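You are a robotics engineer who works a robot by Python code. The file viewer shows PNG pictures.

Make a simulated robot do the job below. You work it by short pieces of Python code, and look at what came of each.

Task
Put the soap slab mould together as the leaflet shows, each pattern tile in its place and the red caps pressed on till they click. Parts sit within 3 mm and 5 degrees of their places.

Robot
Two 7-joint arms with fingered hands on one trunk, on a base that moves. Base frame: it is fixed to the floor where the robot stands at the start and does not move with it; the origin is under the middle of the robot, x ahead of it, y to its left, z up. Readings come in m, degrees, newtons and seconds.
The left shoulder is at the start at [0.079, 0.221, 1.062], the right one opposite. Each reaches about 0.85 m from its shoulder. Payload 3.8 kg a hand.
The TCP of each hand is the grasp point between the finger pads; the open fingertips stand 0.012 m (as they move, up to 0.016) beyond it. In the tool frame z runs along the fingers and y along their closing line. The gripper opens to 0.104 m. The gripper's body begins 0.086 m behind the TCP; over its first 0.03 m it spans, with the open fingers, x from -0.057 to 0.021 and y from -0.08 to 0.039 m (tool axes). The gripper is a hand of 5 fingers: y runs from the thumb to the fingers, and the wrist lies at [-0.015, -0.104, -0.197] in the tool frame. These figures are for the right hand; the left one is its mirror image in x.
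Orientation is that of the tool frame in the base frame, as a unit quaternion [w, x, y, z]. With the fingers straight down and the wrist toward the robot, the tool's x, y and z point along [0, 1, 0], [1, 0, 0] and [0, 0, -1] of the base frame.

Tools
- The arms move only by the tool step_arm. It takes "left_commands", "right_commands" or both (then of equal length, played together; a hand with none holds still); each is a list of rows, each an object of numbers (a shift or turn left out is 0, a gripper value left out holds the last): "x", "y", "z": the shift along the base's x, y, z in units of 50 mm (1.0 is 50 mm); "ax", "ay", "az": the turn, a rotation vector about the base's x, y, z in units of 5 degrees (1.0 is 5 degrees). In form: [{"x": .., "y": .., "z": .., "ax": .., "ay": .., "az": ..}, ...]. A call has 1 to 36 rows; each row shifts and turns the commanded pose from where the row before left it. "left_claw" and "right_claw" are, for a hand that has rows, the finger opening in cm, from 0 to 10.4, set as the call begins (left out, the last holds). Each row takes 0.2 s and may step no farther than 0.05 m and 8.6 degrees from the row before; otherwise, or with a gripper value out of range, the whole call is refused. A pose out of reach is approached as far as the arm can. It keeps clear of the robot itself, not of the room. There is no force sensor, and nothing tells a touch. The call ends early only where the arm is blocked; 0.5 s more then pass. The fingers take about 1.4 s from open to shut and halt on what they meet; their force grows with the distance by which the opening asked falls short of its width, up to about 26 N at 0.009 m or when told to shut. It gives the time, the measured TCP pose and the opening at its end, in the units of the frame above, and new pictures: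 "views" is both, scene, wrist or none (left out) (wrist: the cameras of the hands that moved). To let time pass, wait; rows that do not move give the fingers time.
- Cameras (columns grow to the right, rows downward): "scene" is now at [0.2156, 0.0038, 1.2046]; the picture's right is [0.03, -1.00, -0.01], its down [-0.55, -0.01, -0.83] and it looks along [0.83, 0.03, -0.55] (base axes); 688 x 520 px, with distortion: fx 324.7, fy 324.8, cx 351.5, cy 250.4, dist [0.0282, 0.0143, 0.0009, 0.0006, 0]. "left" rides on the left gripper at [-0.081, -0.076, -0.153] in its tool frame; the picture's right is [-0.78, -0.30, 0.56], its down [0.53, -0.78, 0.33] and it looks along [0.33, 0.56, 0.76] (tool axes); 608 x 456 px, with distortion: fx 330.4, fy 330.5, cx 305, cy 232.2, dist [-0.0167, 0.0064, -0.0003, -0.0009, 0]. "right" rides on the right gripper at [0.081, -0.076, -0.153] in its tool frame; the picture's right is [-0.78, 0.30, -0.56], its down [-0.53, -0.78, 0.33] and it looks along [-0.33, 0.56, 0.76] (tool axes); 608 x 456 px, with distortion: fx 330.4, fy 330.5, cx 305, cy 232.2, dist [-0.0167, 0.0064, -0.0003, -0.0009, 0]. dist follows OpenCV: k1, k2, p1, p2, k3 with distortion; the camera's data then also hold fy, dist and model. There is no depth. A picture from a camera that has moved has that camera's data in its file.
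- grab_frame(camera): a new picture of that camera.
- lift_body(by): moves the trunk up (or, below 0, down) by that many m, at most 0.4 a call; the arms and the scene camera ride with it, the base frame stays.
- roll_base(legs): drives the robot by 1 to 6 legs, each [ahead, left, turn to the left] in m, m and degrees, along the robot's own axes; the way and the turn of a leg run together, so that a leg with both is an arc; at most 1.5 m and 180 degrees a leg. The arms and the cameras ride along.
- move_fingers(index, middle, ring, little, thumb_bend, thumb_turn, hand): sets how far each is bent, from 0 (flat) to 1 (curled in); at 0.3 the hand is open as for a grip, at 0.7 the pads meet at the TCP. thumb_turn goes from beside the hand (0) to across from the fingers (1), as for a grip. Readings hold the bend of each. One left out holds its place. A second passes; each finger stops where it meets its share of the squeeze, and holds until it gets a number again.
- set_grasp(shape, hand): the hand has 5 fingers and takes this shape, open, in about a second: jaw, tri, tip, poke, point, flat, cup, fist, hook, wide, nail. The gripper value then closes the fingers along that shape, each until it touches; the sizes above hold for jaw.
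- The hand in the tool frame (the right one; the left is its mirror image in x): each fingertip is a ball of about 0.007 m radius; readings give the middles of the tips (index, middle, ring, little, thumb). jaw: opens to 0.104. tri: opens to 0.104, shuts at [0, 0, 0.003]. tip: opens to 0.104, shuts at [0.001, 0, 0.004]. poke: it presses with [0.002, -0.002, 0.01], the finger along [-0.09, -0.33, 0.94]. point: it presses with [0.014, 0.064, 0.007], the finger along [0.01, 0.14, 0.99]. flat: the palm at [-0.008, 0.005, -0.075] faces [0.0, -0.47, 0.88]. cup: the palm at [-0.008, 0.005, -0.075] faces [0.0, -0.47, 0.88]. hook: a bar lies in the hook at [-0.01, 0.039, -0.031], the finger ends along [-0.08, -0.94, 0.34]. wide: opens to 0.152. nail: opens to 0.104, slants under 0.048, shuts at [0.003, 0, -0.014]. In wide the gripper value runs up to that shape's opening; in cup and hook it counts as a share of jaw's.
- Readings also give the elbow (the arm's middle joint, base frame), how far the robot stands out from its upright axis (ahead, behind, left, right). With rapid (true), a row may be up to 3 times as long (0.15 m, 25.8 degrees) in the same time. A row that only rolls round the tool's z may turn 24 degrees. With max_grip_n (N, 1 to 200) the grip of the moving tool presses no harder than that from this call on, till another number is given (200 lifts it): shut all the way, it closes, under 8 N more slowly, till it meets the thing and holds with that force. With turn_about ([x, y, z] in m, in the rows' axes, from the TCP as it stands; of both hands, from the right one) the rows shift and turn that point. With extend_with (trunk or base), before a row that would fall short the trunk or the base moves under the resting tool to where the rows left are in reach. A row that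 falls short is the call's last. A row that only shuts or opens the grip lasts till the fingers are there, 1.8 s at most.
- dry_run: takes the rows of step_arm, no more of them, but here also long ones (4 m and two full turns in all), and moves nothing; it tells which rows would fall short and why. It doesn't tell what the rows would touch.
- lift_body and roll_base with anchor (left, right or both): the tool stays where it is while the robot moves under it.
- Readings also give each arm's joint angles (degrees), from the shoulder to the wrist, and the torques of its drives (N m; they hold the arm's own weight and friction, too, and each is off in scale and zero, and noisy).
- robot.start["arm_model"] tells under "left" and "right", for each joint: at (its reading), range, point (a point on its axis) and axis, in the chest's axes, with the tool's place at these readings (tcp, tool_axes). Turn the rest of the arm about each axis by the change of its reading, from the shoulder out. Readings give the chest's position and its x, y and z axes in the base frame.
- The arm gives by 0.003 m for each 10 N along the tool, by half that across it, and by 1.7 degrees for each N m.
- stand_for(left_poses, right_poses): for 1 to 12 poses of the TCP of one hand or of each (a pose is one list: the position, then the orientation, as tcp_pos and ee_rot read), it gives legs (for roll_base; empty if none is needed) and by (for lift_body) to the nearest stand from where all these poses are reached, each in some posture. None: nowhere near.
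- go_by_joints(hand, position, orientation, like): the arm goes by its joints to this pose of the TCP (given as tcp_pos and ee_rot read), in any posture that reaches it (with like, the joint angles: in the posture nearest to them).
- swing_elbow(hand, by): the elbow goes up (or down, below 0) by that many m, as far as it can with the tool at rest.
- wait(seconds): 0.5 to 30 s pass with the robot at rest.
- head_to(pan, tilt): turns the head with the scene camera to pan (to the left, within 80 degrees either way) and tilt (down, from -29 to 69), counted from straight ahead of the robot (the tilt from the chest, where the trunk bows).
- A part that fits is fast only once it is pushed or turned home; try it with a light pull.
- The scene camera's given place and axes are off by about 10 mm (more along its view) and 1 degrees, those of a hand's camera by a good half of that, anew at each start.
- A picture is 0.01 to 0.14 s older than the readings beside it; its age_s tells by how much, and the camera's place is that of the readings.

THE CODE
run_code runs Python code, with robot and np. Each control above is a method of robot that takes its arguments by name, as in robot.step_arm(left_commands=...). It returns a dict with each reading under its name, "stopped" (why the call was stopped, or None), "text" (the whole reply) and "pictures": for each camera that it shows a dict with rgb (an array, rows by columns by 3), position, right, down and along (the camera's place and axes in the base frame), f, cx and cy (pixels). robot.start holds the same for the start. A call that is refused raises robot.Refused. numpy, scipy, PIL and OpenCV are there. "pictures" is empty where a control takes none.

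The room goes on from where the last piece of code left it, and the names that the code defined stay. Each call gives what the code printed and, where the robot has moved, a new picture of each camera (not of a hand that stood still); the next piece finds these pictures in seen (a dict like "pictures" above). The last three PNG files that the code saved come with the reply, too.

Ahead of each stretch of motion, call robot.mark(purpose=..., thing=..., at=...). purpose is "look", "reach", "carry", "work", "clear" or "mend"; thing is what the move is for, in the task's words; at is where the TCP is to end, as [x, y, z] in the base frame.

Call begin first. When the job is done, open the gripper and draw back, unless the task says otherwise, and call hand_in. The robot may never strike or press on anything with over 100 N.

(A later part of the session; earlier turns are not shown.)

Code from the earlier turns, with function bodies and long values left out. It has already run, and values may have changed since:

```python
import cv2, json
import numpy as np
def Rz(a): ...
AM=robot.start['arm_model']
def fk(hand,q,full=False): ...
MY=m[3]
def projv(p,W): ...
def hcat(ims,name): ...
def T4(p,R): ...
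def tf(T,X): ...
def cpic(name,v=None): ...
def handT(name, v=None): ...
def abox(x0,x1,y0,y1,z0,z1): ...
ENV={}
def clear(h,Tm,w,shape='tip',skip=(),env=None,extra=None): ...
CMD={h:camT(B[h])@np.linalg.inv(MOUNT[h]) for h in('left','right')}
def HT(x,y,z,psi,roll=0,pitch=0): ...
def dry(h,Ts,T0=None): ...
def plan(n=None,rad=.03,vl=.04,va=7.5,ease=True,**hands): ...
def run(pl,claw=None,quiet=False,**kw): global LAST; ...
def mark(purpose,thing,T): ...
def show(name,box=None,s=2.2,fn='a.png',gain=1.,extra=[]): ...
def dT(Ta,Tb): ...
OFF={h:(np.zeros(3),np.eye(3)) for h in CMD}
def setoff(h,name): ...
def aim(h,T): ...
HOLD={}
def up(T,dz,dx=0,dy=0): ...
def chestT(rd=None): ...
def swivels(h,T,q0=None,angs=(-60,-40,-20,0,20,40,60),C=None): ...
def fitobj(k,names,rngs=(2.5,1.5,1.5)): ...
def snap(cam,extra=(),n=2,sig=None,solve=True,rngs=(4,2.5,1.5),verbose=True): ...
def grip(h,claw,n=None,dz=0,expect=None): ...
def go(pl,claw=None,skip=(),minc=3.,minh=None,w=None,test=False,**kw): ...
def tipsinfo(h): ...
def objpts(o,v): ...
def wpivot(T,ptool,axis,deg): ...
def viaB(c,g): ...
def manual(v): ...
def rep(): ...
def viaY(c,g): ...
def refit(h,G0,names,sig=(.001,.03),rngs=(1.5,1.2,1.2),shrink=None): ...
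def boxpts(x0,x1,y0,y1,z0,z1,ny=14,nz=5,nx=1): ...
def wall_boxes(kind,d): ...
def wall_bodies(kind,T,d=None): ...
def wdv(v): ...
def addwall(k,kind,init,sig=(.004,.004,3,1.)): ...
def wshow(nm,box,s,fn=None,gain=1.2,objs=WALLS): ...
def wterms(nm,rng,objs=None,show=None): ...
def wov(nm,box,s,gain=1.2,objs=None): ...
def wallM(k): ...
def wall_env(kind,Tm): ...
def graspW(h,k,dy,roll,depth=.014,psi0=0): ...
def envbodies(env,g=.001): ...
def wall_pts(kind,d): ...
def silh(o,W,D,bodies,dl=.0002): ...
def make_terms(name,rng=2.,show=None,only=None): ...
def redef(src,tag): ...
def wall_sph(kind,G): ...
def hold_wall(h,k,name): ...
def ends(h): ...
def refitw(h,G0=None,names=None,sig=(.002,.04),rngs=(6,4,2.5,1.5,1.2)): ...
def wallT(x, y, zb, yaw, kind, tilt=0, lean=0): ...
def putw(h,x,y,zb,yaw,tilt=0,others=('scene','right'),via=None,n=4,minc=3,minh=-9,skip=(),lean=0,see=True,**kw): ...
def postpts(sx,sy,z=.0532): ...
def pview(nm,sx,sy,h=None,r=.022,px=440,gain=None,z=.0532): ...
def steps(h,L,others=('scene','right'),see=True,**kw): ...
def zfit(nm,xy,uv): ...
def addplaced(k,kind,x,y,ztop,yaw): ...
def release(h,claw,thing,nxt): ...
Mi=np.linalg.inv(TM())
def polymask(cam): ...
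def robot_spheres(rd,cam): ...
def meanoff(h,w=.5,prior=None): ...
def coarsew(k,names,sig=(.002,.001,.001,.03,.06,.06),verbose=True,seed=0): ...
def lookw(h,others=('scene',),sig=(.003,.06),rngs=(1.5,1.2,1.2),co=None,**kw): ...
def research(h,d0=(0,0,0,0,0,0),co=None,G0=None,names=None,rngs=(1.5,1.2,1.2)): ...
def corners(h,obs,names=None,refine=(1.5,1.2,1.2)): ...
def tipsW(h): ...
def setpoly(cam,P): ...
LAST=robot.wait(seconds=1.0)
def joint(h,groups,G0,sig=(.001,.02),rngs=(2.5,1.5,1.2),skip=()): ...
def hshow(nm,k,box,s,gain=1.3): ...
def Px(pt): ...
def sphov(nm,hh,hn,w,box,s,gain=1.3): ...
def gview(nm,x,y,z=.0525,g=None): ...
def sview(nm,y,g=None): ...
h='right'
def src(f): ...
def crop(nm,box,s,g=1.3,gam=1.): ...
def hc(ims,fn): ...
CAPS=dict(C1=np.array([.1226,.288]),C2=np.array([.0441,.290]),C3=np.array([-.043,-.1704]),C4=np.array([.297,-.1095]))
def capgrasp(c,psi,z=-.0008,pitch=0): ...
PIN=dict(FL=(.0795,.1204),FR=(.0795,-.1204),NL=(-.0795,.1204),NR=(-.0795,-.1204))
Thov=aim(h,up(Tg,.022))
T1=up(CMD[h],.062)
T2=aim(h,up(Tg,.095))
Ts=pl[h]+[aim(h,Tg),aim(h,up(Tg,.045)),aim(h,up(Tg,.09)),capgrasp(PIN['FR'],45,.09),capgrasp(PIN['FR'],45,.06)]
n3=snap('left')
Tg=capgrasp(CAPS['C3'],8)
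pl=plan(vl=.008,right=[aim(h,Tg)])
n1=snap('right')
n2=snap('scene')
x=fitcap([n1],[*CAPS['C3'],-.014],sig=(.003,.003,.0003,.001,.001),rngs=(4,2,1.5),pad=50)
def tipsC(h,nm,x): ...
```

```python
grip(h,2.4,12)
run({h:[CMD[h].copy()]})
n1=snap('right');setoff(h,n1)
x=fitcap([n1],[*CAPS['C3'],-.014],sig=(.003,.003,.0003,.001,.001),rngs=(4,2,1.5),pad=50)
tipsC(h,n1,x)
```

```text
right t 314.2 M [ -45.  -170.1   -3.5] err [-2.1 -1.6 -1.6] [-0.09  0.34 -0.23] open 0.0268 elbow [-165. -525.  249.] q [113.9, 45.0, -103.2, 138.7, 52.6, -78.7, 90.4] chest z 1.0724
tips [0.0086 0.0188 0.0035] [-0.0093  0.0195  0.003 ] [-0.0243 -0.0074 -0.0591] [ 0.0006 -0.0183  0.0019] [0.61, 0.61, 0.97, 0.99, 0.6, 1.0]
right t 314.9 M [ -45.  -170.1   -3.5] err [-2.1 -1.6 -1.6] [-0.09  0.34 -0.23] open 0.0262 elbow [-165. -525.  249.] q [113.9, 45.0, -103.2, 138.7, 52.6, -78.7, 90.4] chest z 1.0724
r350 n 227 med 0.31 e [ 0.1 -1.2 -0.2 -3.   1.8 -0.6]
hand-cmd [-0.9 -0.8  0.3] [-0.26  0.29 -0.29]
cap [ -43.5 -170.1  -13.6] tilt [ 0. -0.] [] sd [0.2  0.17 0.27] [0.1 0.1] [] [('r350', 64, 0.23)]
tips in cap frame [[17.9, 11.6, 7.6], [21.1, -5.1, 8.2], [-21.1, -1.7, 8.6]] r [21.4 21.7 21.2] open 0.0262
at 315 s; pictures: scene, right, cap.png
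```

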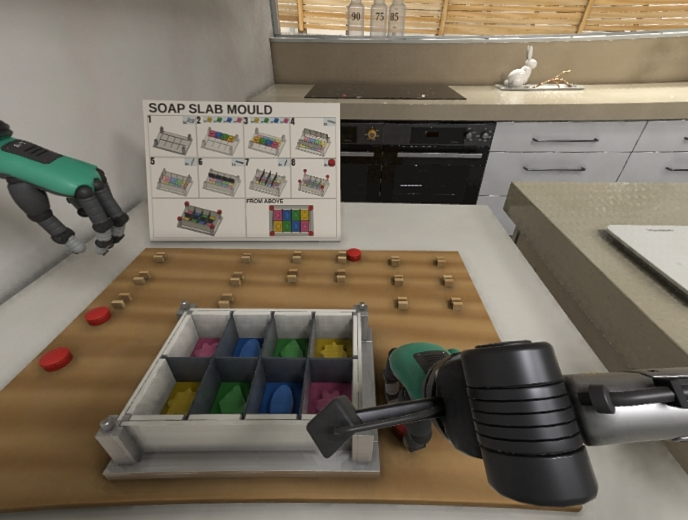

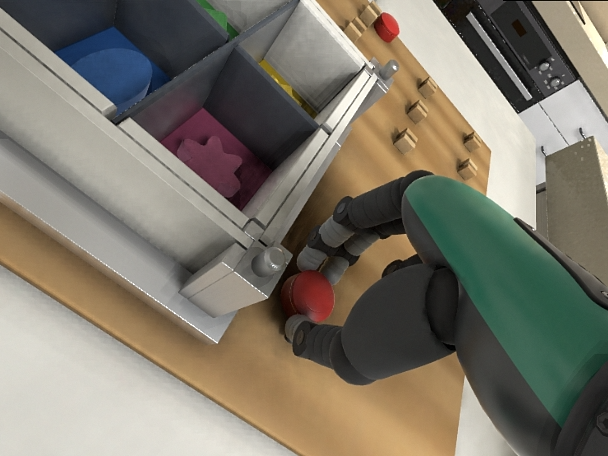

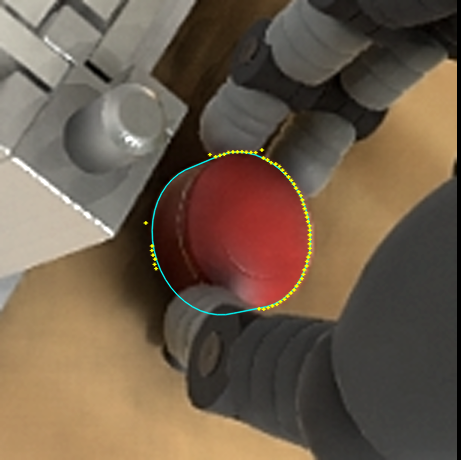

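```python
redef('''
def cap_sph(G):
    a=np.arange(10)*2*np.pi/10;P_=np.r_[np.c_[.009*np.cos(a),.009*np.sin(a),np.full(10,.006)],[[0,0,.006]]]
    return np.c_[tf(G,P_),np.full(len(P_),.006)]
def hold_cap(h,nm,x):
    G=np.linalg.inv(handT(nm))@capT(x);HOLD[h]=dict(G=G,kind='CAP',x=x);HELD[h]=cap_sph(G)
def capx(T):
    Tm=np.linalg.inv(TM())@T;a=Tm[:3,2];rv=np.cross([0,0,1],a);rv*=np.arcsin(min(1,np.linalg.norm(rv)))/max(1e-9,np.linalg.norm(rv));return np.r_[Tm[:3,3],rv[:2]]
def caphand(h,x,y,z,psi,lev=1.):
    G=HOLD[h]['G'];R=Rh(psi);a=R@G[:3,2];rv=np.cross(a,[0,0,1]);R=Rot.from_rotvec(rv*lev).as_matrix()@R
    return TM()@T4(np.array([x,y,z])-R@G[:3,3],R)
def darkskip(n,e): return e[:,2:5].sum(1)<110
def lookc(h,others=('scene',),sig=(.0012,.0012,.001,.04,.04),rngs=(4,2,1.5),pad=34,upd=True,pin=None):
    names=[snap(h)]+[snap(c) for c in others];hn=names[0];x0=capx(handT(hn)@HOLD[h]['G'])
    x=fitcap(names,x0,sig=sig,rngs=rngs,pad=pad,skip=darkskip)
    print('  slip',((x-x0)[:3]*1000).round(1),np.degrees((x-x0)[3:]).round(1),'from pin',((x[:2]-PIN[pin])*1000).round(1) if pin else '')
    if upd: hold_cap(h,hn,x)
    setoff(h,hn);tipsC(h,hn,x);HOLD[h]['names']=names;print('  hand z',round((np.linalg.inv(TM())@handT(hn))[2,3]*1000,1));return x
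''','cap2')
x[2]=-.0138
hold_cap(h,n1,x);ENV.pop('C3')
OFF[h]=(Rz(MY)@np.array([-.0003,-.0007,-.001]),np.eye(3))
Tf=caphand(h,*PIN['FR'],.0532,45)
Th=aim(h,caphand(h,*PIN['FR'],.072,45))
T1=up(CMD[h],.06,0,-.002)
T2=aim(h,caphand(h,.03,-.155,.086,28))
T3=aim(h,caphand(h,*PIN['FR'],.088,45))
print('final',clear(h,Mi@Tf,.027,'tri'))
pl=plan(right=[T1,T2,T3,Th],rad=.025,vl=.025,va=7)
go(pl,test=True)
for T in pl[h]: print(((Mi@T@HOLD[h]['G'])[:3,3]*1000).round(),end=' ')
```

```text
final (np.float64(1.5), 'postFR3')
right 11 rows; hand (11.4, 'plate', 1) load (10.0, 'pinFR', 11) 
[ -43. -170.   -1.] [ -43. -170.   22.] [ -40. -171.   44.] [ -23. -167.   57.] [  -3. -162.   68.] [  16. -158.   79.] [  36. -150.   87.] [  55. -137.   88.] [  73. -124.   88.] [  80. -120.   80.] [  80. -120.   73.]
at 315 s; pictures: scene
```

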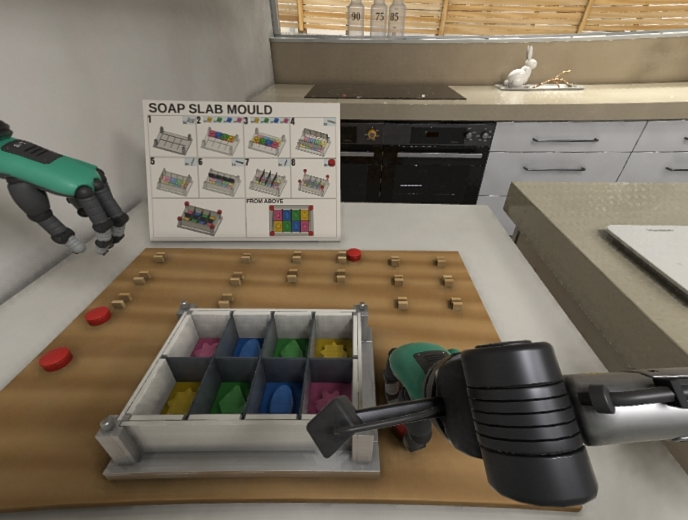

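```python
mark('carry','first red cap',Tf)
go(pl)
x=lookc(h,('scene',),pin='FR')
```

```text
right 11 rows; hand (11.4, 'plate', 1) load (10.0, 'pinFR', 11) 
right t 317.6 M [  78.5 -122.6   83.8] err [-0.6 -3.3 -1.5] [-0.35  0.24 -0.45] open 0.023 elbow [-145. -491.  261.] q [115.3, 37.3, -91.6, 105.0, 84.6, -59.3, 25.5] chest z 1.0721
r351 n 460 med 0.27 e [-0.8  0.1  0.7 -3.5 -2.3  0.3]
s352 n 640 med 0.18 e [ 0.8 -0.6  0.4 -2.4 -1.5  1.3]
cap [  78.9 -121.2   72.4] tilt [-2.2 -1. ] [] sd [0.34 0.16 0.38] [1.2 0.9] [] [('r351', 88, 0.16), ('s352', 35, 0.33)]
  slip [ 0.4 -0.7 -0.4] [-1.6 -1.3] from pin [-0.6 -0.8]
hand-cmd [-1.3 -0.7 -0.2] [-0.61  0.27 -0.4 ]
tips in cap frame [[7.2, 20.5, 8.7], [19.1, 9.0, 9.2], [-15.2, -12.2, 10.2]] r [21.7 21.2 19.5] open 0.023
  hand z 85.1
at 318 s; pictures: scene, right, cap.png
```

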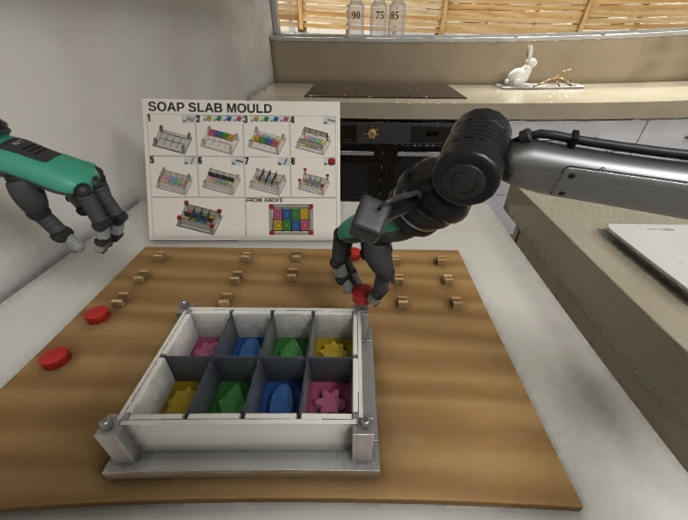

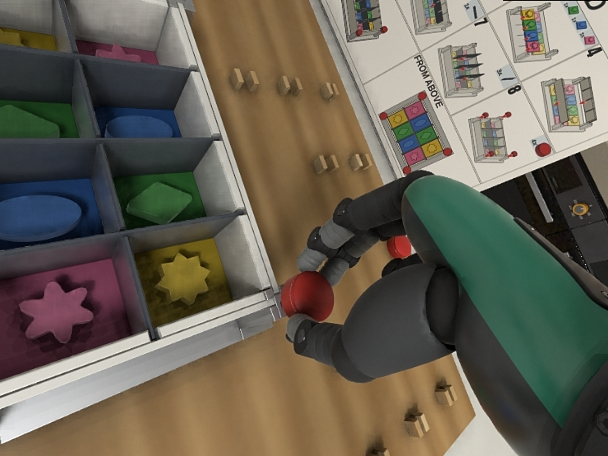

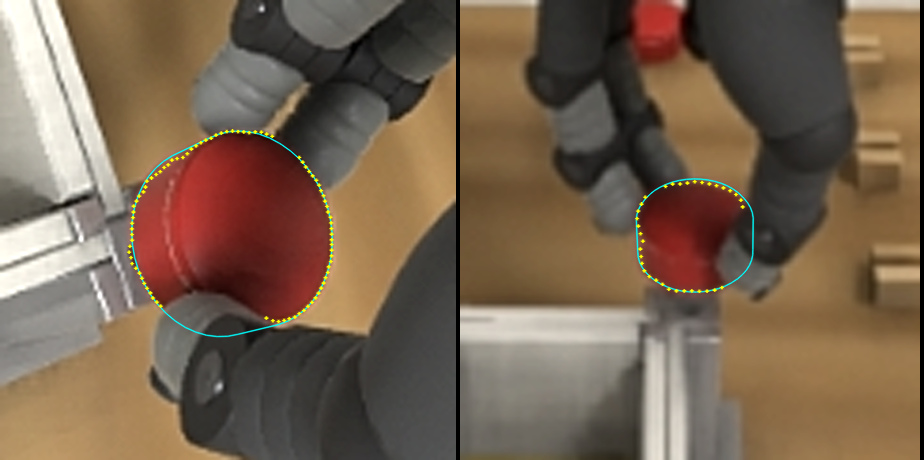

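```python
def capview(nm,T,r=42,s=7,g=1.3,gam=.75,pin=None,rings=((.015,0),(.015,.0098),(.0143,.0128))):
    p=cpic(nm);c=projv(p,tf(T,np.array([[0,0,.007]])))[0];lo=np.round(c-r).astype(int);box=(max(lo[0],0),max(lo[1],0),lo[0]+2*r,lo[1]+2*r);lo=np.array(box[:2])
    im=crop(nm,box,s,g,gam);a=np.arange(0,360,10)*np.pi/180
    for rr,z in rings:
        for q in projv(p,tf(T,np.c_[rr*np.cos(a),rr*np.sin(a),np.full(len(a),z)])): cv2.circle(im,tuple((((q-lo+.5)*s-.5)*16).astype(int)),16,(0,255,255),-1,cv2.LINE_AA,4)
    return im
G350=np.linalg.inv(handT('r350'))@capT(np.r_[-.0435,-.1701,-.0137,0,0])
hc([capview('r350',handT('r350')@G350,r=36),capview('r351',handT('r351')@G350,r=36),capview('r351',capT(x),r=36)],'a.png')
print(capx(handT('r351')@G350)*[1e3,1e3,1e3,57.3,57.3])
```

```text
[  78.426  -120.4701   72.9217   -0.6144    0.273 ]
at 318 s; pictures: a.png
```

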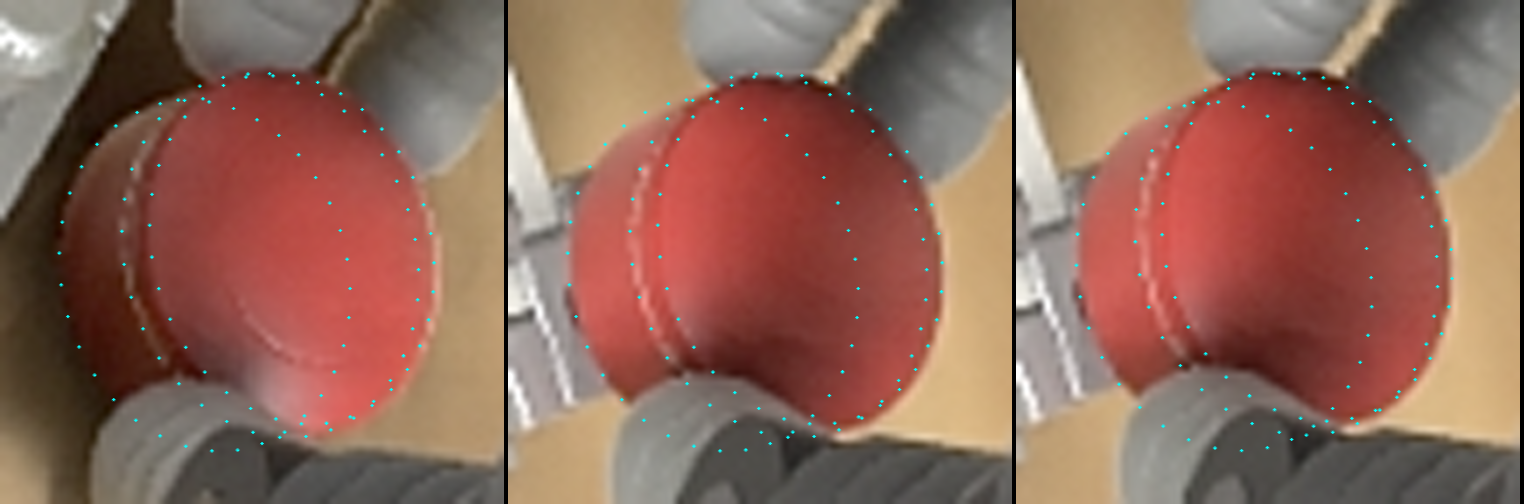

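```python
redef('''
def putc(h,pin,z,psi,others=('scene',),n=3,dxy=(0,0),lev=1.,see=True,claw=None,**kw):
    Tg=aim(h,caphand(h,PIN[pin][0]+dxy[0]/1e3,PIN[pin][1]+dxy[1]/1e3,z,psi,lev))
    pl=plan(n=n,rad=0,vl=.004,ease=False,**{h:[Tg]});go(pl,minc=-3,minh=-30,claw=claw,**kw)
    if see: return lookc(h,others,pin=pin,sig=(.0008,.0008,.001,.02,.02))
def stepc(h,L,pin,others=('scene',),see=True,claw=None,sig=(.0008,.0008,.002,.025,.025),**kw):
    T=CMD[h].copy();Ts=[]
    for dx,dy,dz in L: T=up(T,dz/1e3,dx/1e3,dy/1e3);Ts.append(T)
    run({h:Ts},claw,**kw)
    if see: return lookc(h,others,pin=pin,sig=sig,rngs=(6,3,2,1.5))
''','cap3')
hold_cap(h,'r351',np.r_[.0787,-.1209,.0726,np.radians([-1.2,-.3])])
OFF[h]=(Rz(MY)@np.array([-.0009,-.0007,-.0008]),OFF[h][1])
x=putc(h,'FR',.065,45)
```

```text
right 3 rows; hand (8.8, 'pinFR', 3) load (2.8, 'pinFR', 3) 
right t 318.9 M [  78.8 -121.7   77.3] err [-0.8 -2.7 -1. ] [-0.28 -0.23 -0.24] open 0.0247 elbow [-144. -495.  257.] q [113.9, 37.9, -91.5, 105.1, 84.3, -57.5, 24.8] chest z 1.0721
r353 n 434 med 0.27 e [ 0.6 -0.3  0.3 -3.3 -1.7 -3.5]
s354 n 633 med 0.19 e [ 0.5 -0.6  0.3 -2.2 -1.2  0.9]
cap [  79.4 -120.7   64.4] tilt [ 0.8 -1.8] [] sd [0.31 0.13 0.36] [0.9 0.8] [] [('r353', 89, 0.19), ('s354', 36, 0.39)]
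  slip [-0.5 -0.3 -0.3] [ 0.7 -1.5] from pin [-0.1 -0.3]
hand-cmd [-0.5 -0.7 -1.1] [-0.45 -0.03 -0.32]
tips in cap frame [[5.6, 21.2, 9.6], [19.8, 8.3, 7.9], [-16.6, -13.6, 9.2]] r [21.9 21.4 21.5] open 0.0247
  hand z 77.2
at 319 s; pictures: scene, right, cap.png
```

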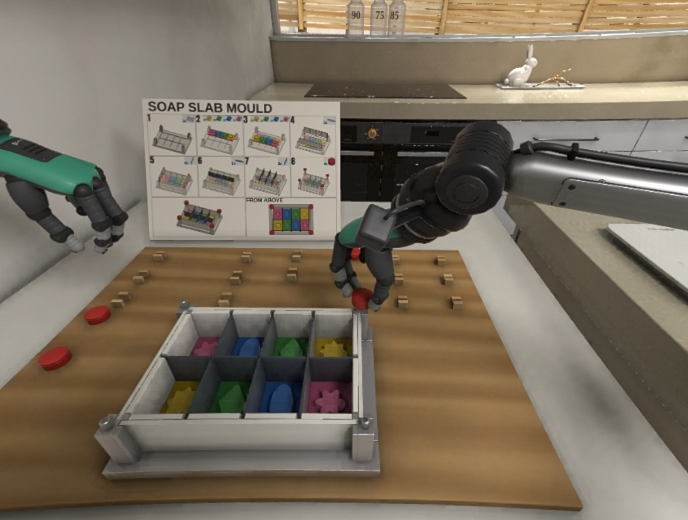

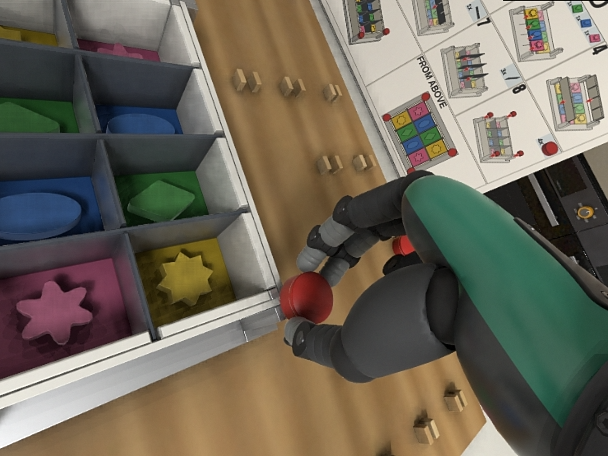

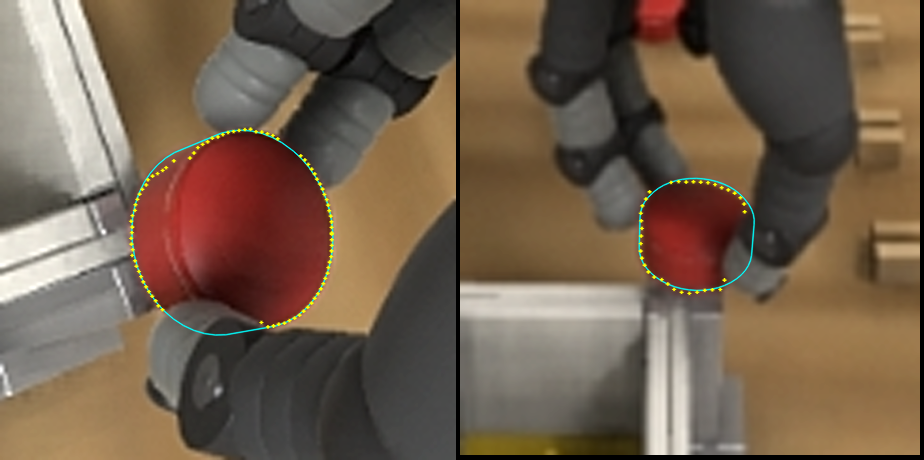

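```python
x=stepc(h,[(.1,.2,-2.3),(0,0,-2.3),(0,0,-2.4)],'FR')
```

```text
right t 320.0 M [  79.4 -120.6   69.4] err [-0.2 -1.8 -1.9] [-0.24 -0.12 -0.24] open 0.0235 elbow [-142. -497.  253.] q [113.2, 38.1, -91.9, 105.4, 83.5, -56.9, 25.1] chest z 1.0721
r355 n 420 med 0.28 e [-0.4 -2.  -0.4 -1.8 -2.5 -0.5]
s356 n 634 med 0.18 e [ 0.5 -0.7  0.4 -2.5 -1.1  0.8]
cap [  79.1 -120.6   57.5] tilt [ 0.6 -2.1] [] sd [0.33 0.14 0.37] [1.  0.9] [] [('r355', 83, 0.17), ('s356', 37, 0.39)]
  slip [-0.2  0.2 -0.2] [-0.3 -0.4] from pin [-0.4 -0.2]
hand-cmd [-0.8 -1.1 -0.9] [-0.39  0.06 -0.26]
tips in cap frame [[7.4, 20.9, 8.3], [20.9, 8.6, 7.3], [-15.2, -14.5, 10.5]] r [22.1 22.6 21. ] open 0.0235
  hand z 70.5
at 320 s; pictures: scene, right, cap.png
```

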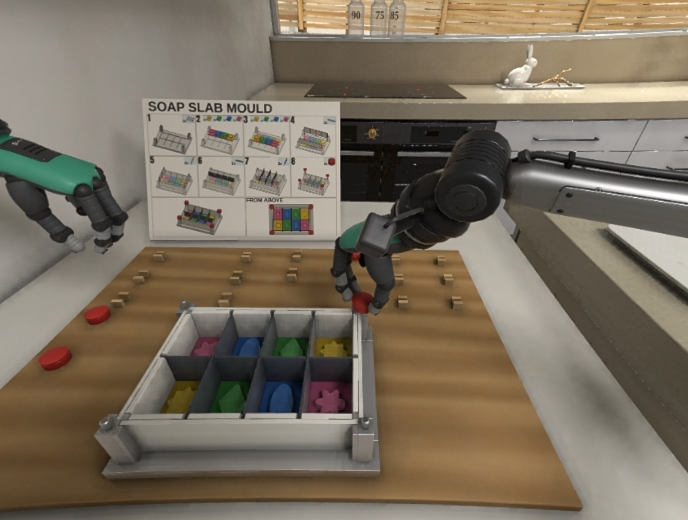

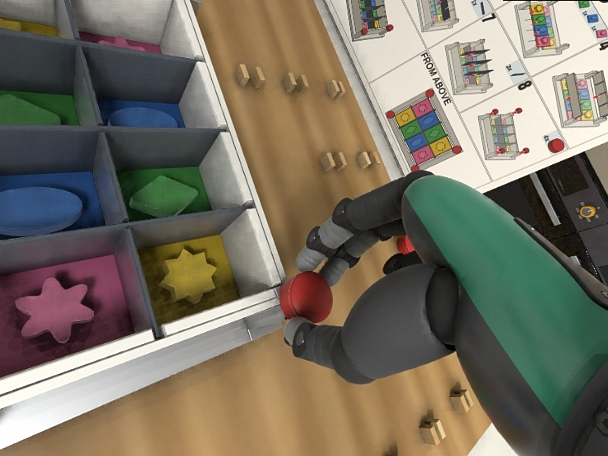

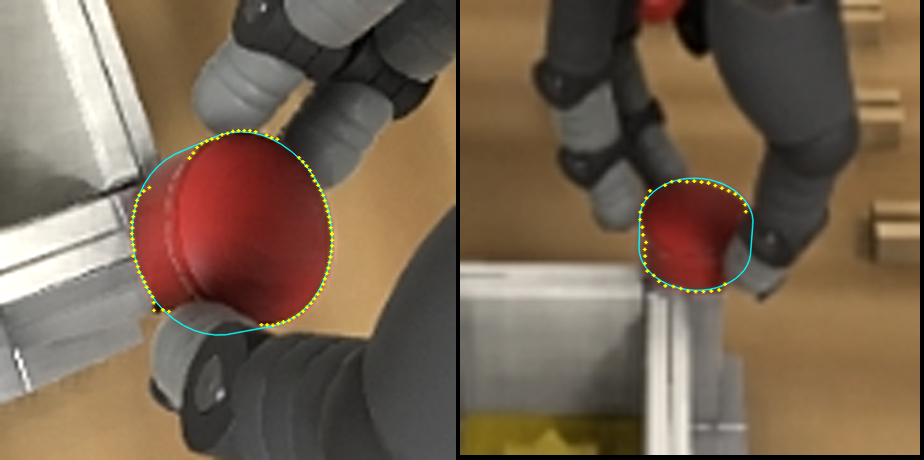

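```python
mark('work','first red cap',up(CMD[h],-.008))
x=stepc(h,[(0,0,0),(.1,.1,-1.5),(0,0,-1.5),(0,0,-1.5)],'FR',claw={h:1.9},max_grip_n=26)
print(LAST['right_torques'] if 'right_torques' in LAST else [k for k in LAST if 'torq' in k])
```

```text
right t 321.5 M [  78.3 -120.4   67.3] err [-1.5 -1.7  0.5] [-0.28 -0.23 -0.24] open 0.023 elbow [-145. -494.  254.] q [112.8, 38.1, -92.0, 105.5, 83.0, -56.6, 25.2] chest z 1.0721
r357 n 414 med 0.27 e [ 0.4 -0.3  0.1 -3.8 -1.7 -1.2]
s358 n 637 med 0.19 e [ 0.3 -0.6  0.2 -2.1 -0.7  0.6]
cap [  79.3 -120.3   55.7] tilt [-0.4 -2.2] [] sd [0.36 0.15 0.41] [1.  0.9] [] [('r357', 79, 0.15), ('s358', 34, 0.34)]
  slip [0.3 0.2 1. ] [-0.9 -0. ] from pin [-0.2  0.1]
hand-cmd [-1.  -1.1  0.9] [-0.42 -0.1  -0.31]
tips in cap frame [[5.9, 20.2, 8.4], [19.2, 7.6, 7.7], [-12.9, -13.3, 9.1]] r [21.  20.7 18.5] open 0.023
  hand z 67.7
['left_joint torques', 'right_joint torques']
at 321 s; pictures: scene, right, cap.png
```

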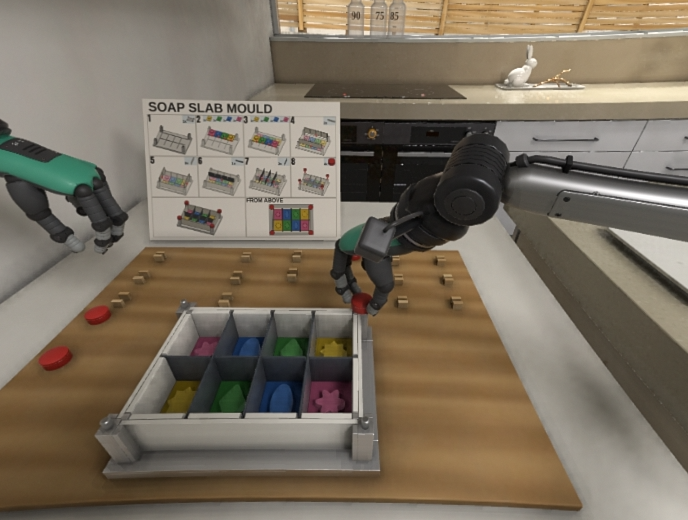

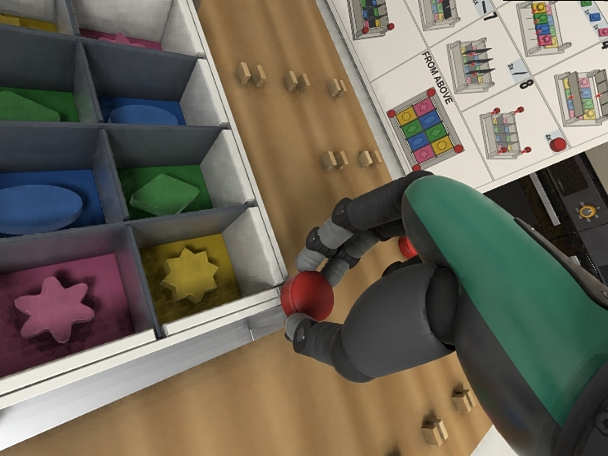

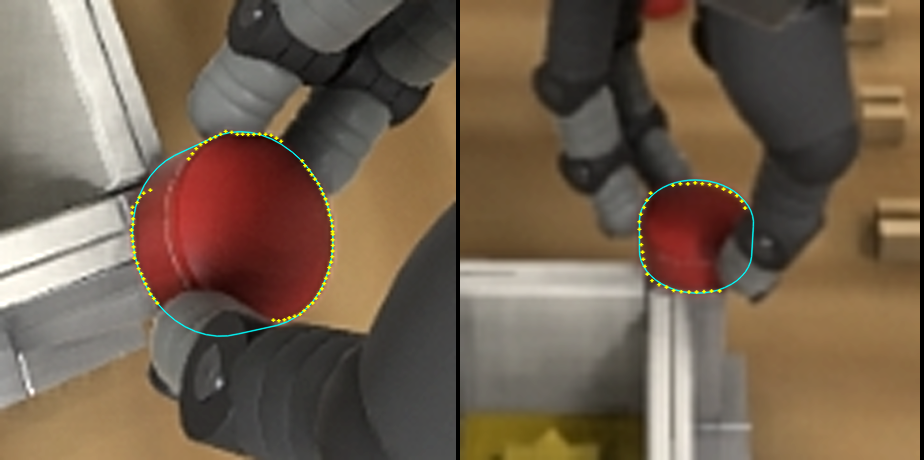

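```python
tq0=np.array(LAST['right_joint torques']);print(tq0)
x=stepc(h,[(0,0,-1.5),(0,0,-1.5),(0,0,-1.5)],'FR')
print(LAST['right_joint torques'])
```

```text
[12.73  0.55  6.43 -0.48 -0.37  0.13  0.17]
right t 322.4 M [  78.3 -119.7   66.9] err [-1.4 -0.9  4.6] [-0.24 -0.49 -0.34] open 0.0236 elbow [-144. -498.  251.] q [112.6, 38.1, -92.0, 105.5, 82.6, -56.4, 25.4] chest z 1.0722
r359 n 414 med 0.26 e [ 0.4 -1.4  0.1 -1.9 -2.2  0. ]
s360 n 637 med 0.19 e [ 0.3 -0.6  0.3 -2.2 -0.9  0.8]
cap [  79.5 -120.4   55.4] tilt [-0.7 -2.4] [] sd [0.35 0.14 0.39] [1.  0.9] [] [('r359', 80, 0.13), ('s360', 33, 0.42)]
  slip [ 0.1 -0.4  0.9] [-0.5 -0. ] from pin [-0.  0.]
hand-cmd [-1.  -0.7  4.2] [-0.32 -0.25 -0.32]
tips in cap frame [[6.8, 19.2, 7.6], [19.3, 6.9, 7.5], [-13.1, -13.0, 8.2]] r [20.3 20.5 18.4] open 0.0236
  hand z 66.6
[10.09, 0.62, 4.03, 0.05, -0.2, -0.18, 0.19]
at 322 s; pictures: scene, cap.png
```

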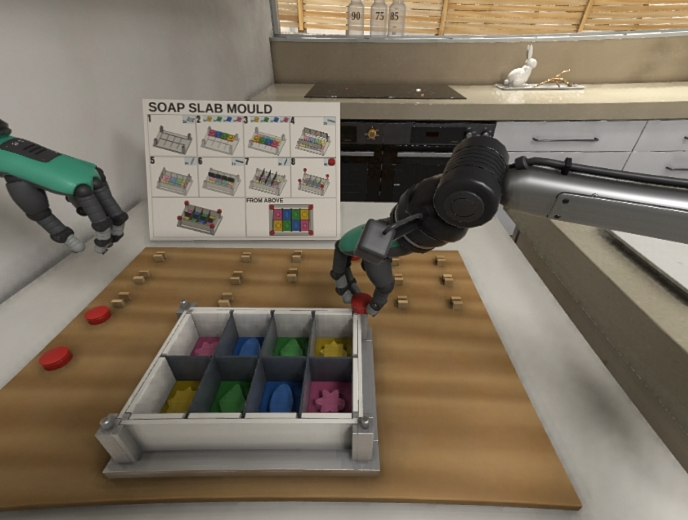

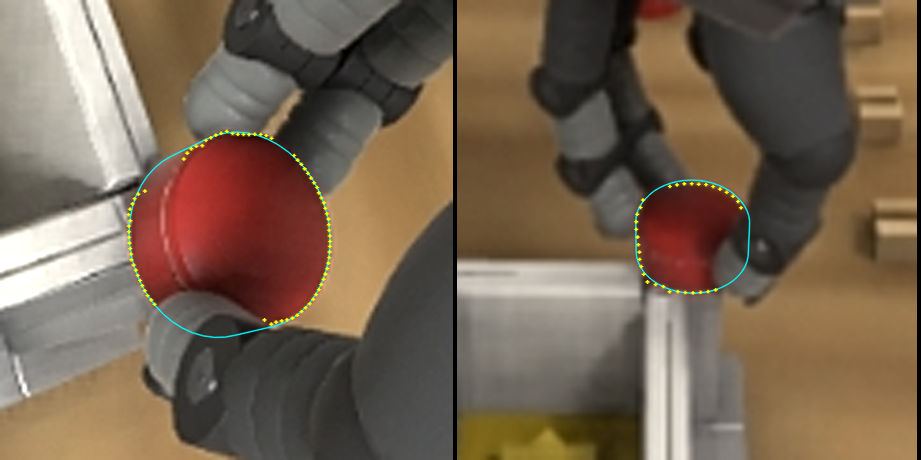

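```python
x=stepc(h,[(0,0,-1.5),(0,0,-1.5),(0,0,-1.5)],'FR')
print(LAST['right_joint torques'])
```

```text
right t 323.3 M [  78.5 -119.2   64.8] err [-1.3 -0.4  7. ] [-0.06 -0.3  -0.34] open 0.0238 elbow [-144. -495.  250.] q [112.3, 38.1, -92.0, 105.4, 82.5, -56.2, 25.3] chest z 1.0727
r361 n 412 med 0.26 e [ 0.4 -0.7  0.3 -4.1 -1.8 -0.7]
s362 n 631 med 0.19 e [ 0.1 -0.9  0.3 -2.8 -0.5 -0. ]
cap [  79.  -120.5   54.4] tilt [-0.9 -2.3] [] sd [0.35 0.14 0.39] [1.  0.9] [] [('r361', 79, 0.14), ('s362', 34, 0.37)]
  slip [-0.1 -0.3  0.6] [-0.3 -0. ] from pin [-0.5 -0.1]
hand-cmd [-1.4 -0.7  7.1] [-0.12 -0.15 -0.34]
tips in cap frame [[6.5, 18.7, 7.1], [19.4, 7.1, 6.9], [-14.8, -14.0, 7.3]] r [19.8 20.6 20.4] open 0.0238
  hand z 64.9
[8.21, 0.08, 1.92, -0.3, -0.36, -0.36, 0.07]
at 323 s; pictures: scene, cap.png
```

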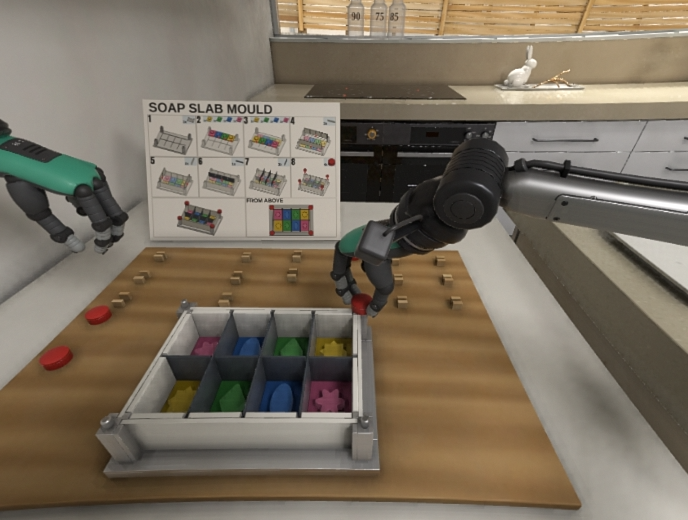

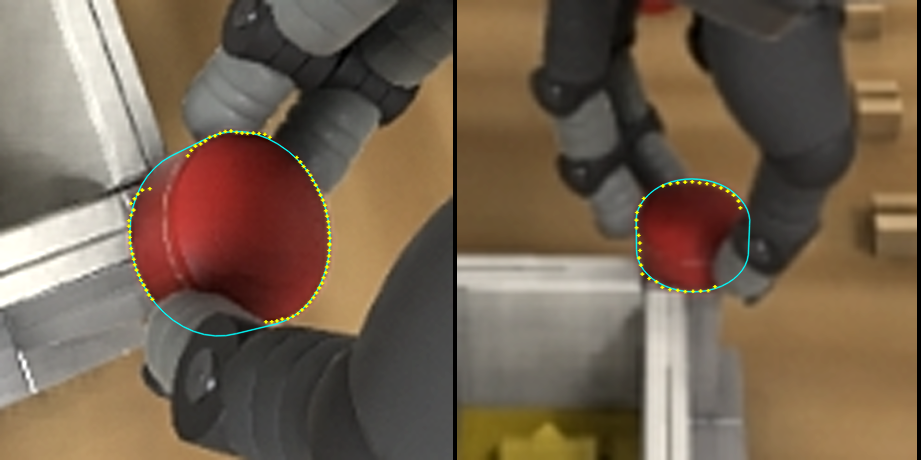

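```python
x=stepc(h,[(0,0,-1.3),(0,0,-1.3),(0,0,-1.4)],'FR')
print(LAST['right_joint torques'])
```

```text
right t 324.3 M [  78.5 -119.7   64.9] err [-1.2 -0.9 11.1] [ 0.12 -0.48 -0.44] open 0.0242 elbow [-145. -494.  250.] q [112.1, 38.1, -92.0, 105.4, 82.2, -56.0, 25.5] chest z 1.0727
r363 n 407 med 0.27 e [-0.8 -1.7 -0.  -2.1 -3.2 -1.3]
s364 n 634 med 0.2 e [ 0.1 -0.6  0.2 -2.4 -0.5  0.7]
cap [  79.  -120.6   54.4] tilt [-1.  -2.3] [] sd [0.35 0.14 0.39] [1.  0.9] [] [('r363', 78, 0.16), ('s364', 34, 0.44)]
  slip [-0.2 -0.3  0.8] [-0.2  0.1] from pin [-0.5 -0.2]
hand-cmd [-1.2 -0.4 10.3] [-0.05 -0.25 -0.38]
tips in cap frame [[6.4, 19.3, 7.3], [19.5, 7.4, 6.2], [-14.7, -13.7, 6.5]] r [20.4 20.9 20.1] open 0.0242
  hand z 64.1
[6.56, -0.62, 0.12, -0.04, -0.11, -0.74, 0.07]
at 324 s; pictures: scene, cap.png
```

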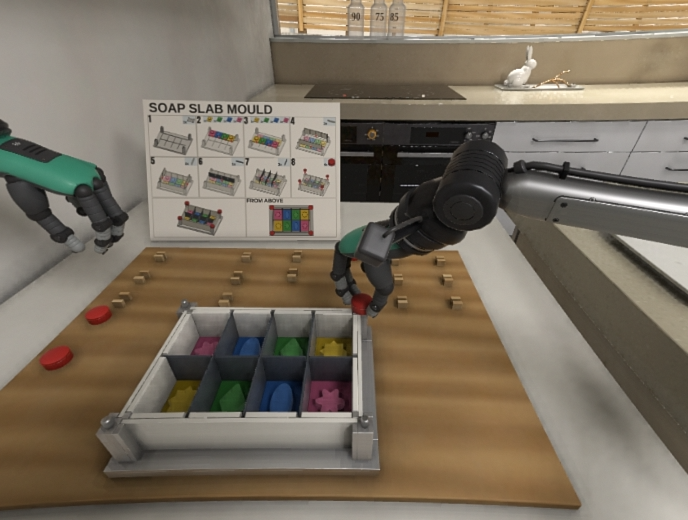

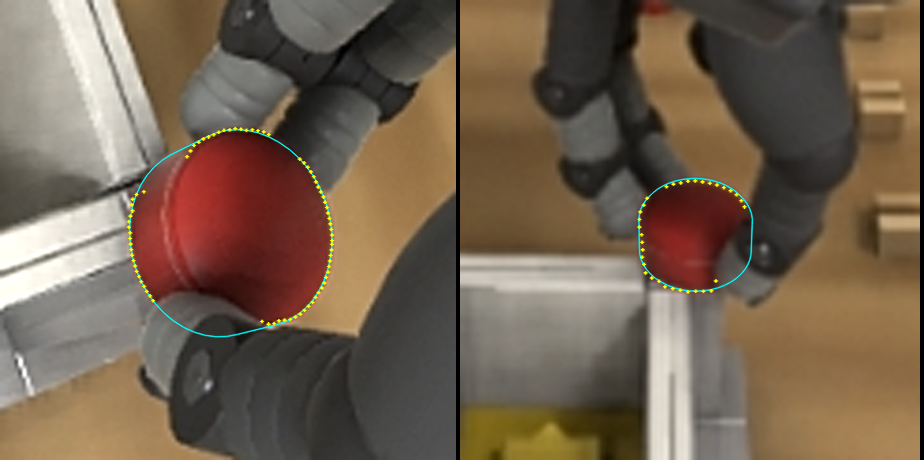

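```python
x=stepc(h,[(0,0,4),(0,0,4),(0,0,4)],'FR')
print(LAST['right_joint torques'])
```

```text
right t 325.2 M [  78.8 -119.7   66.4] err [-1.  -1.   0.6] [-0.28  0.13 -0.24] open 0.0236 elbow [-145. -495.  247.] q [112.4, 38.0, -91.6, 105.3, 83.0, -56.9, 25.1] chest z 1.0715
r365 n 411 med 0.27 e [ 0.8 -1.2 -0.1 -1.5 -1.4 -0.6]
s366 n 633 med 0.18 e [ 0.4 -0.7  0.1 -2.3 -0.7  0.6]
cap [  79.  -120.6   54.5] tilt [-1.6 -2.3] [] sd [0.33 0.15 0.38] [1.  0.9] [] [('r365', 80, 0.12), ('s366', 35, 0.36)]
  slip [-0.1  0.2 -1.6] [-0.3 -0.5] from pin [-0.5 -0.2]
hand-cmd [-1.  -0.7 -0.1] [-0.37  0.3  -0.25]
tips in cap frame [[5.2, 19.1, 8.7], [19.7, 7.2, 7.6], [-14.5, -14.0, 8.1]] r [19.8 20.9 20.1] open 0.0236
  hand z 65.8
[15.14, 0.79, 8.24, -1.53, -0.75, 0.52, 0.15]
at 325 s; pictures: scene, cap.png
```

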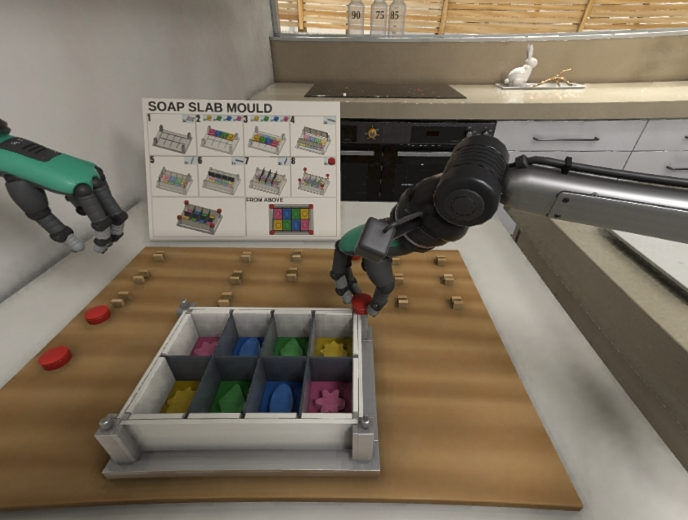

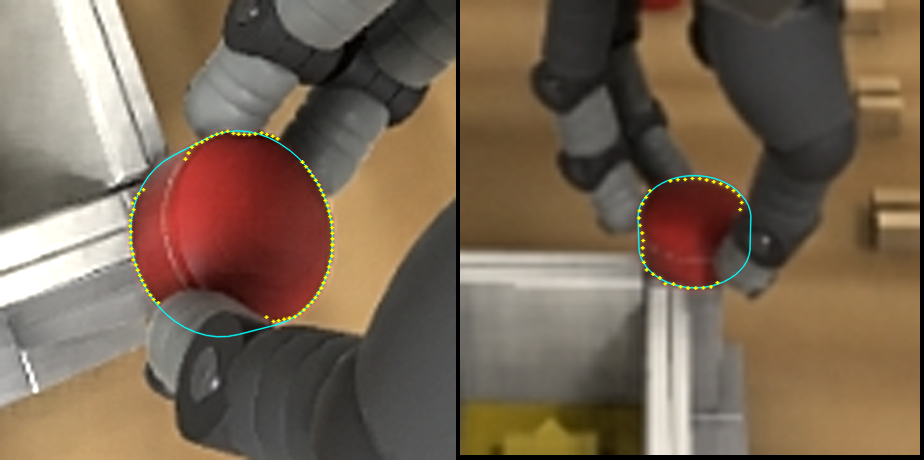

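```python
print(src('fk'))
tqA=np.array(LAST['right_joint torques'])
x=stepc(h,[(0,0,0),(0,0,1.3),(0,0,1.3),(0,0,1.4)],'FR',max_grip_n=9)
print(LAST['right_joint torques'])
hcat([show(HOLD[h]['names'][1],(80,260,420,500),3,None,1.0)],'a.png')
```

```text
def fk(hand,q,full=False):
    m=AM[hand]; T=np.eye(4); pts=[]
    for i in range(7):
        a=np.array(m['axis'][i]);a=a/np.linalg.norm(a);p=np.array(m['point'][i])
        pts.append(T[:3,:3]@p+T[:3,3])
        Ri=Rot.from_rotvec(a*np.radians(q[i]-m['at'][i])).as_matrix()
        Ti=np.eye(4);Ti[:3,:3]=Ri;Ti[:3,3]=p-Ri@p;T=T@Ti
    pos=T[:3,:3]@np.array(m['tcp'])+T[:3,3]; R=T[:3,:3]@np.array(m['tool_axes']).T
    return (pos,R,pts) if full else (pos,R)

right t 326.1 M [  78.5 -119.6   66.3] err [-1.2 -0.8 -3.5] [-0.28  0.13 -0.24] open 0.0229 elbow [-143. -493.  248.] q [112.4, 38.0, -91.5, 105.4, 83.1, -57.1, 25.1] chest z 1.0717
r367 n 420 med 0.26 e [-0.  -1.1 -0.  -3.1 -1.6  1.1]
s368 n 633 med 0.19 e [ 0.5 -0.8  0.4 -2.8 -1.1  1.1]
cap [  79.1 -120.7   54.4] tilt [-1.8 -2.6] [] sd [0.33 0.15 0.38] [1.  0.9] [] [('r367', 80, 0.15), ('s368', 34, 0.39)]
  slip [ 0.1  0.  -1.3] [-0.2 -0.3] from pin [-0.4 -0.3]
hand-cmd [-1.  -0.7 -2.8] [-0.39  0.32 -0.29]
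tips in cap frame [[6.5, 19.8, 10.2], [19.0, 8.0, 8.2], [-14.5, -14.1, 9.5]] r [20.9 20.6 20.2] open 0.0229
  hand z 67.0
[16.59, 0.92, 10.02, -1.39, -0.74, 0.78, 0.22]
at 326 s; pictures: scene, cap.png, a.png
```

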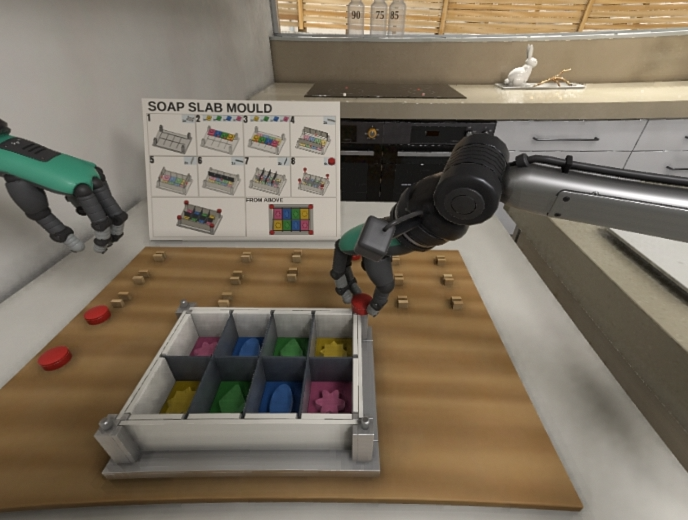

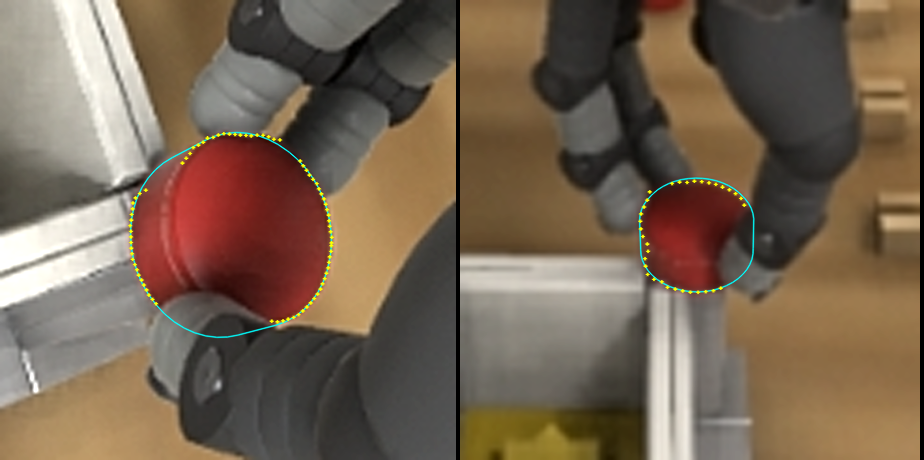

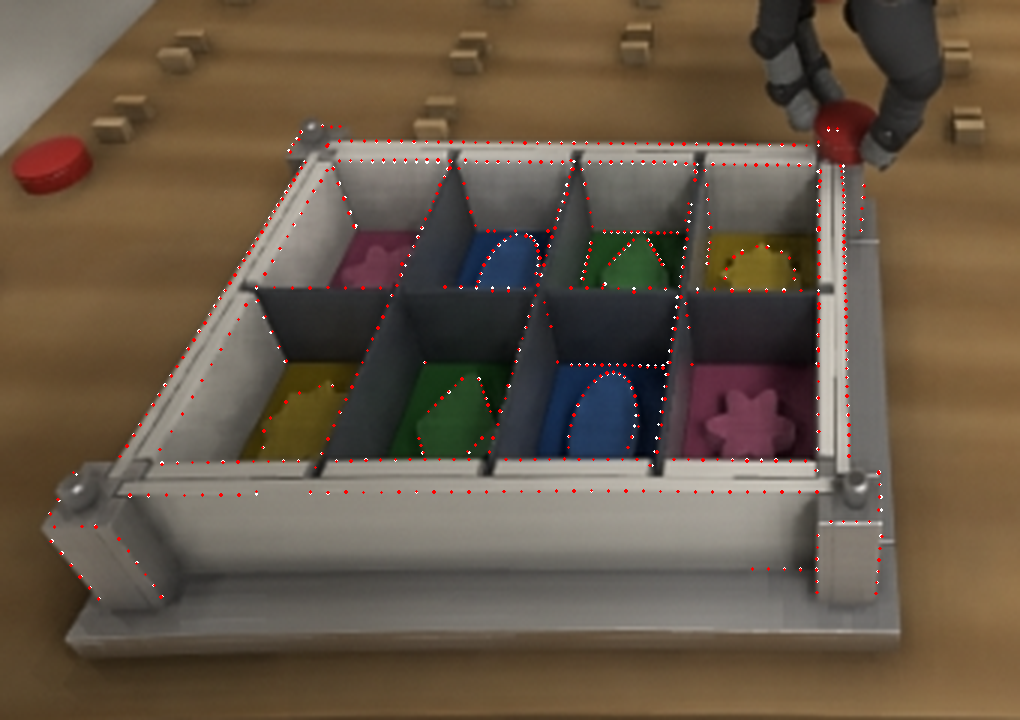

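```python
def jacz(h,q,C):
    p0,_=fk(h,q);J=[]
    for i in range(7):
        q2=np.array(q,float);q2[i]+=.01;J.append(C[:3,:3]@(fk(h,q2)[0]-p0)/np.radians(.01))
    return np.array(J)
J=jacz(h,LAST['right_joint angles'],chestT());print(J.round(2))
for t in ([12.73,.55,6.43,-.48,-.37,.13,.17],[10.09,.62,4.03,.05,-.2,-.18,.19],[8.21,.08,1.92,-.3,-.36,-.36,.07],[6.56,-.62,.12,-.04,-.11,-.74,.07],[16.59,.92,10.02,-1.39,-.74,.78,.22]):
    print(np.linalg.lstsq(J,np.array(t)-tqA,rcond=None)[0].round(1))
Tg=capgrasp(CAPS['C4'],28,-.0012)
OFF[h]=(Rz(MY)@np.array([-.0003,-.0005,-.0015]),np.eye(3))
Thov=aim(h,up(Tg,.022))
release(h,4.0,'first red cap',up(CMD[h],.03))
ENV['capFR']=abox(79.5-14,79.5+14,-120.4-14,-120.4+14,53.2,67.5)
pl=plan(right=[up(CMD[h],.028),aim(h,up(Tg,.075,-.03)),Thov],rad=.03)
mark('reach','second red cap',Tg)
go(pl,skip=('capFR','C4','pinFR'),minc=0)
n1=snap('right');n2=snap('scene');setoff(h,n1)
xFR=fitcap([n2],[*PIN['FR'],.0535],sig=(.0003,.0003,.003,.001,.001),rngs=(3,2,1.5),skip=darkskip,draw='b.png')
x=fitcap([n1],[*CAPS['C4'],-.0137],sig=(.003,.003,.0003,.001,.001),rngs=(6,3,2,1.5),pad=50,skip=darkskip)
tipsC(h,n1,x)
```

```text
[[ 0.14 -0.03  0.46]
 [ 0.14 -0.47  0.03]
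 [ 0.1   0.15  0.46]
 [-0.34  0.25 -0.05]
 [-0.17  0.11 -0.02]
 [ 0.09  0.18  0.1 ]
 [-0.01  0.04  0.01]]
[-2.1  0.1 -4. ]
[-2.6 -0.1 -9.3]
[  0.1   1.2 -14.6]
[  0.3   2.1 -18.6]
[-1.1 -0.2  3.8]
right t 327.7 M [  79.  -120.6   68.2] err [-0.7 -1.8 -1.6] [-0.17  0.09 -0.24] open 0.0397 elbow [-143. -493.  248.] q [112.5, 37.9, -91.4, 105.2, 83.2, -57.1, 25.0] chest z 1.0718
tips [0.0091 0.0276 0.0041] [-0.0089  0.0268  0.0047] [-0.0245 -0.0077 -0.0563] [ 0.0008 -0.0277  0.0028] [0.55, 0.54, 0.96, 0.98, 0.54, 1.0]
right 9 rows; hand (11.9, 'postFR3', 1) load (99, '', 0) 
right t 330.0 M [ 296.7 -111.7   20.6] err [ 0.3 -2.2 -1.7] [ 0.15  0.31 -0.12] open 0.0398 elbow [ -97. -291.  218.] q [104.0, -3.2, -88.8, 24.7, 90.3, -53.7, -1.8] chest z 1.0729
r369 n 1 med 0.0 e [0. 0. 0. 0. 0. 0.]
s370 n 636 med 0.19 e [ 0.5 -0.3  0.2 -1.7 -1.2  1.3]
hand-cmd [ 0.1 -1.3 -1. ] [ 0.13  0.27 -0.08]
cap [  79.5 -120.4   53.3] tilt [ 0. -0.] [] sd [0.3  0.16 0.34] [0.1 0.1] [] [('s370', 48, 0.13)]
cap [ 298.1 -109.8  -13.4] tilt [-0. -0.] [] sd [0.16 0.1  0.26] [0.1 0.1] [] [('r369', 85, 0.19)]
tips in cap frame [[18.5, 20.0, 30.6], [26.2, 3.7, 29.9], [-26.5, -13.3, 32.0]] r [27.2 26.5 29.6] open 0.0398
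at 330 s; pictures: scene, right, b.png, cap.png
```

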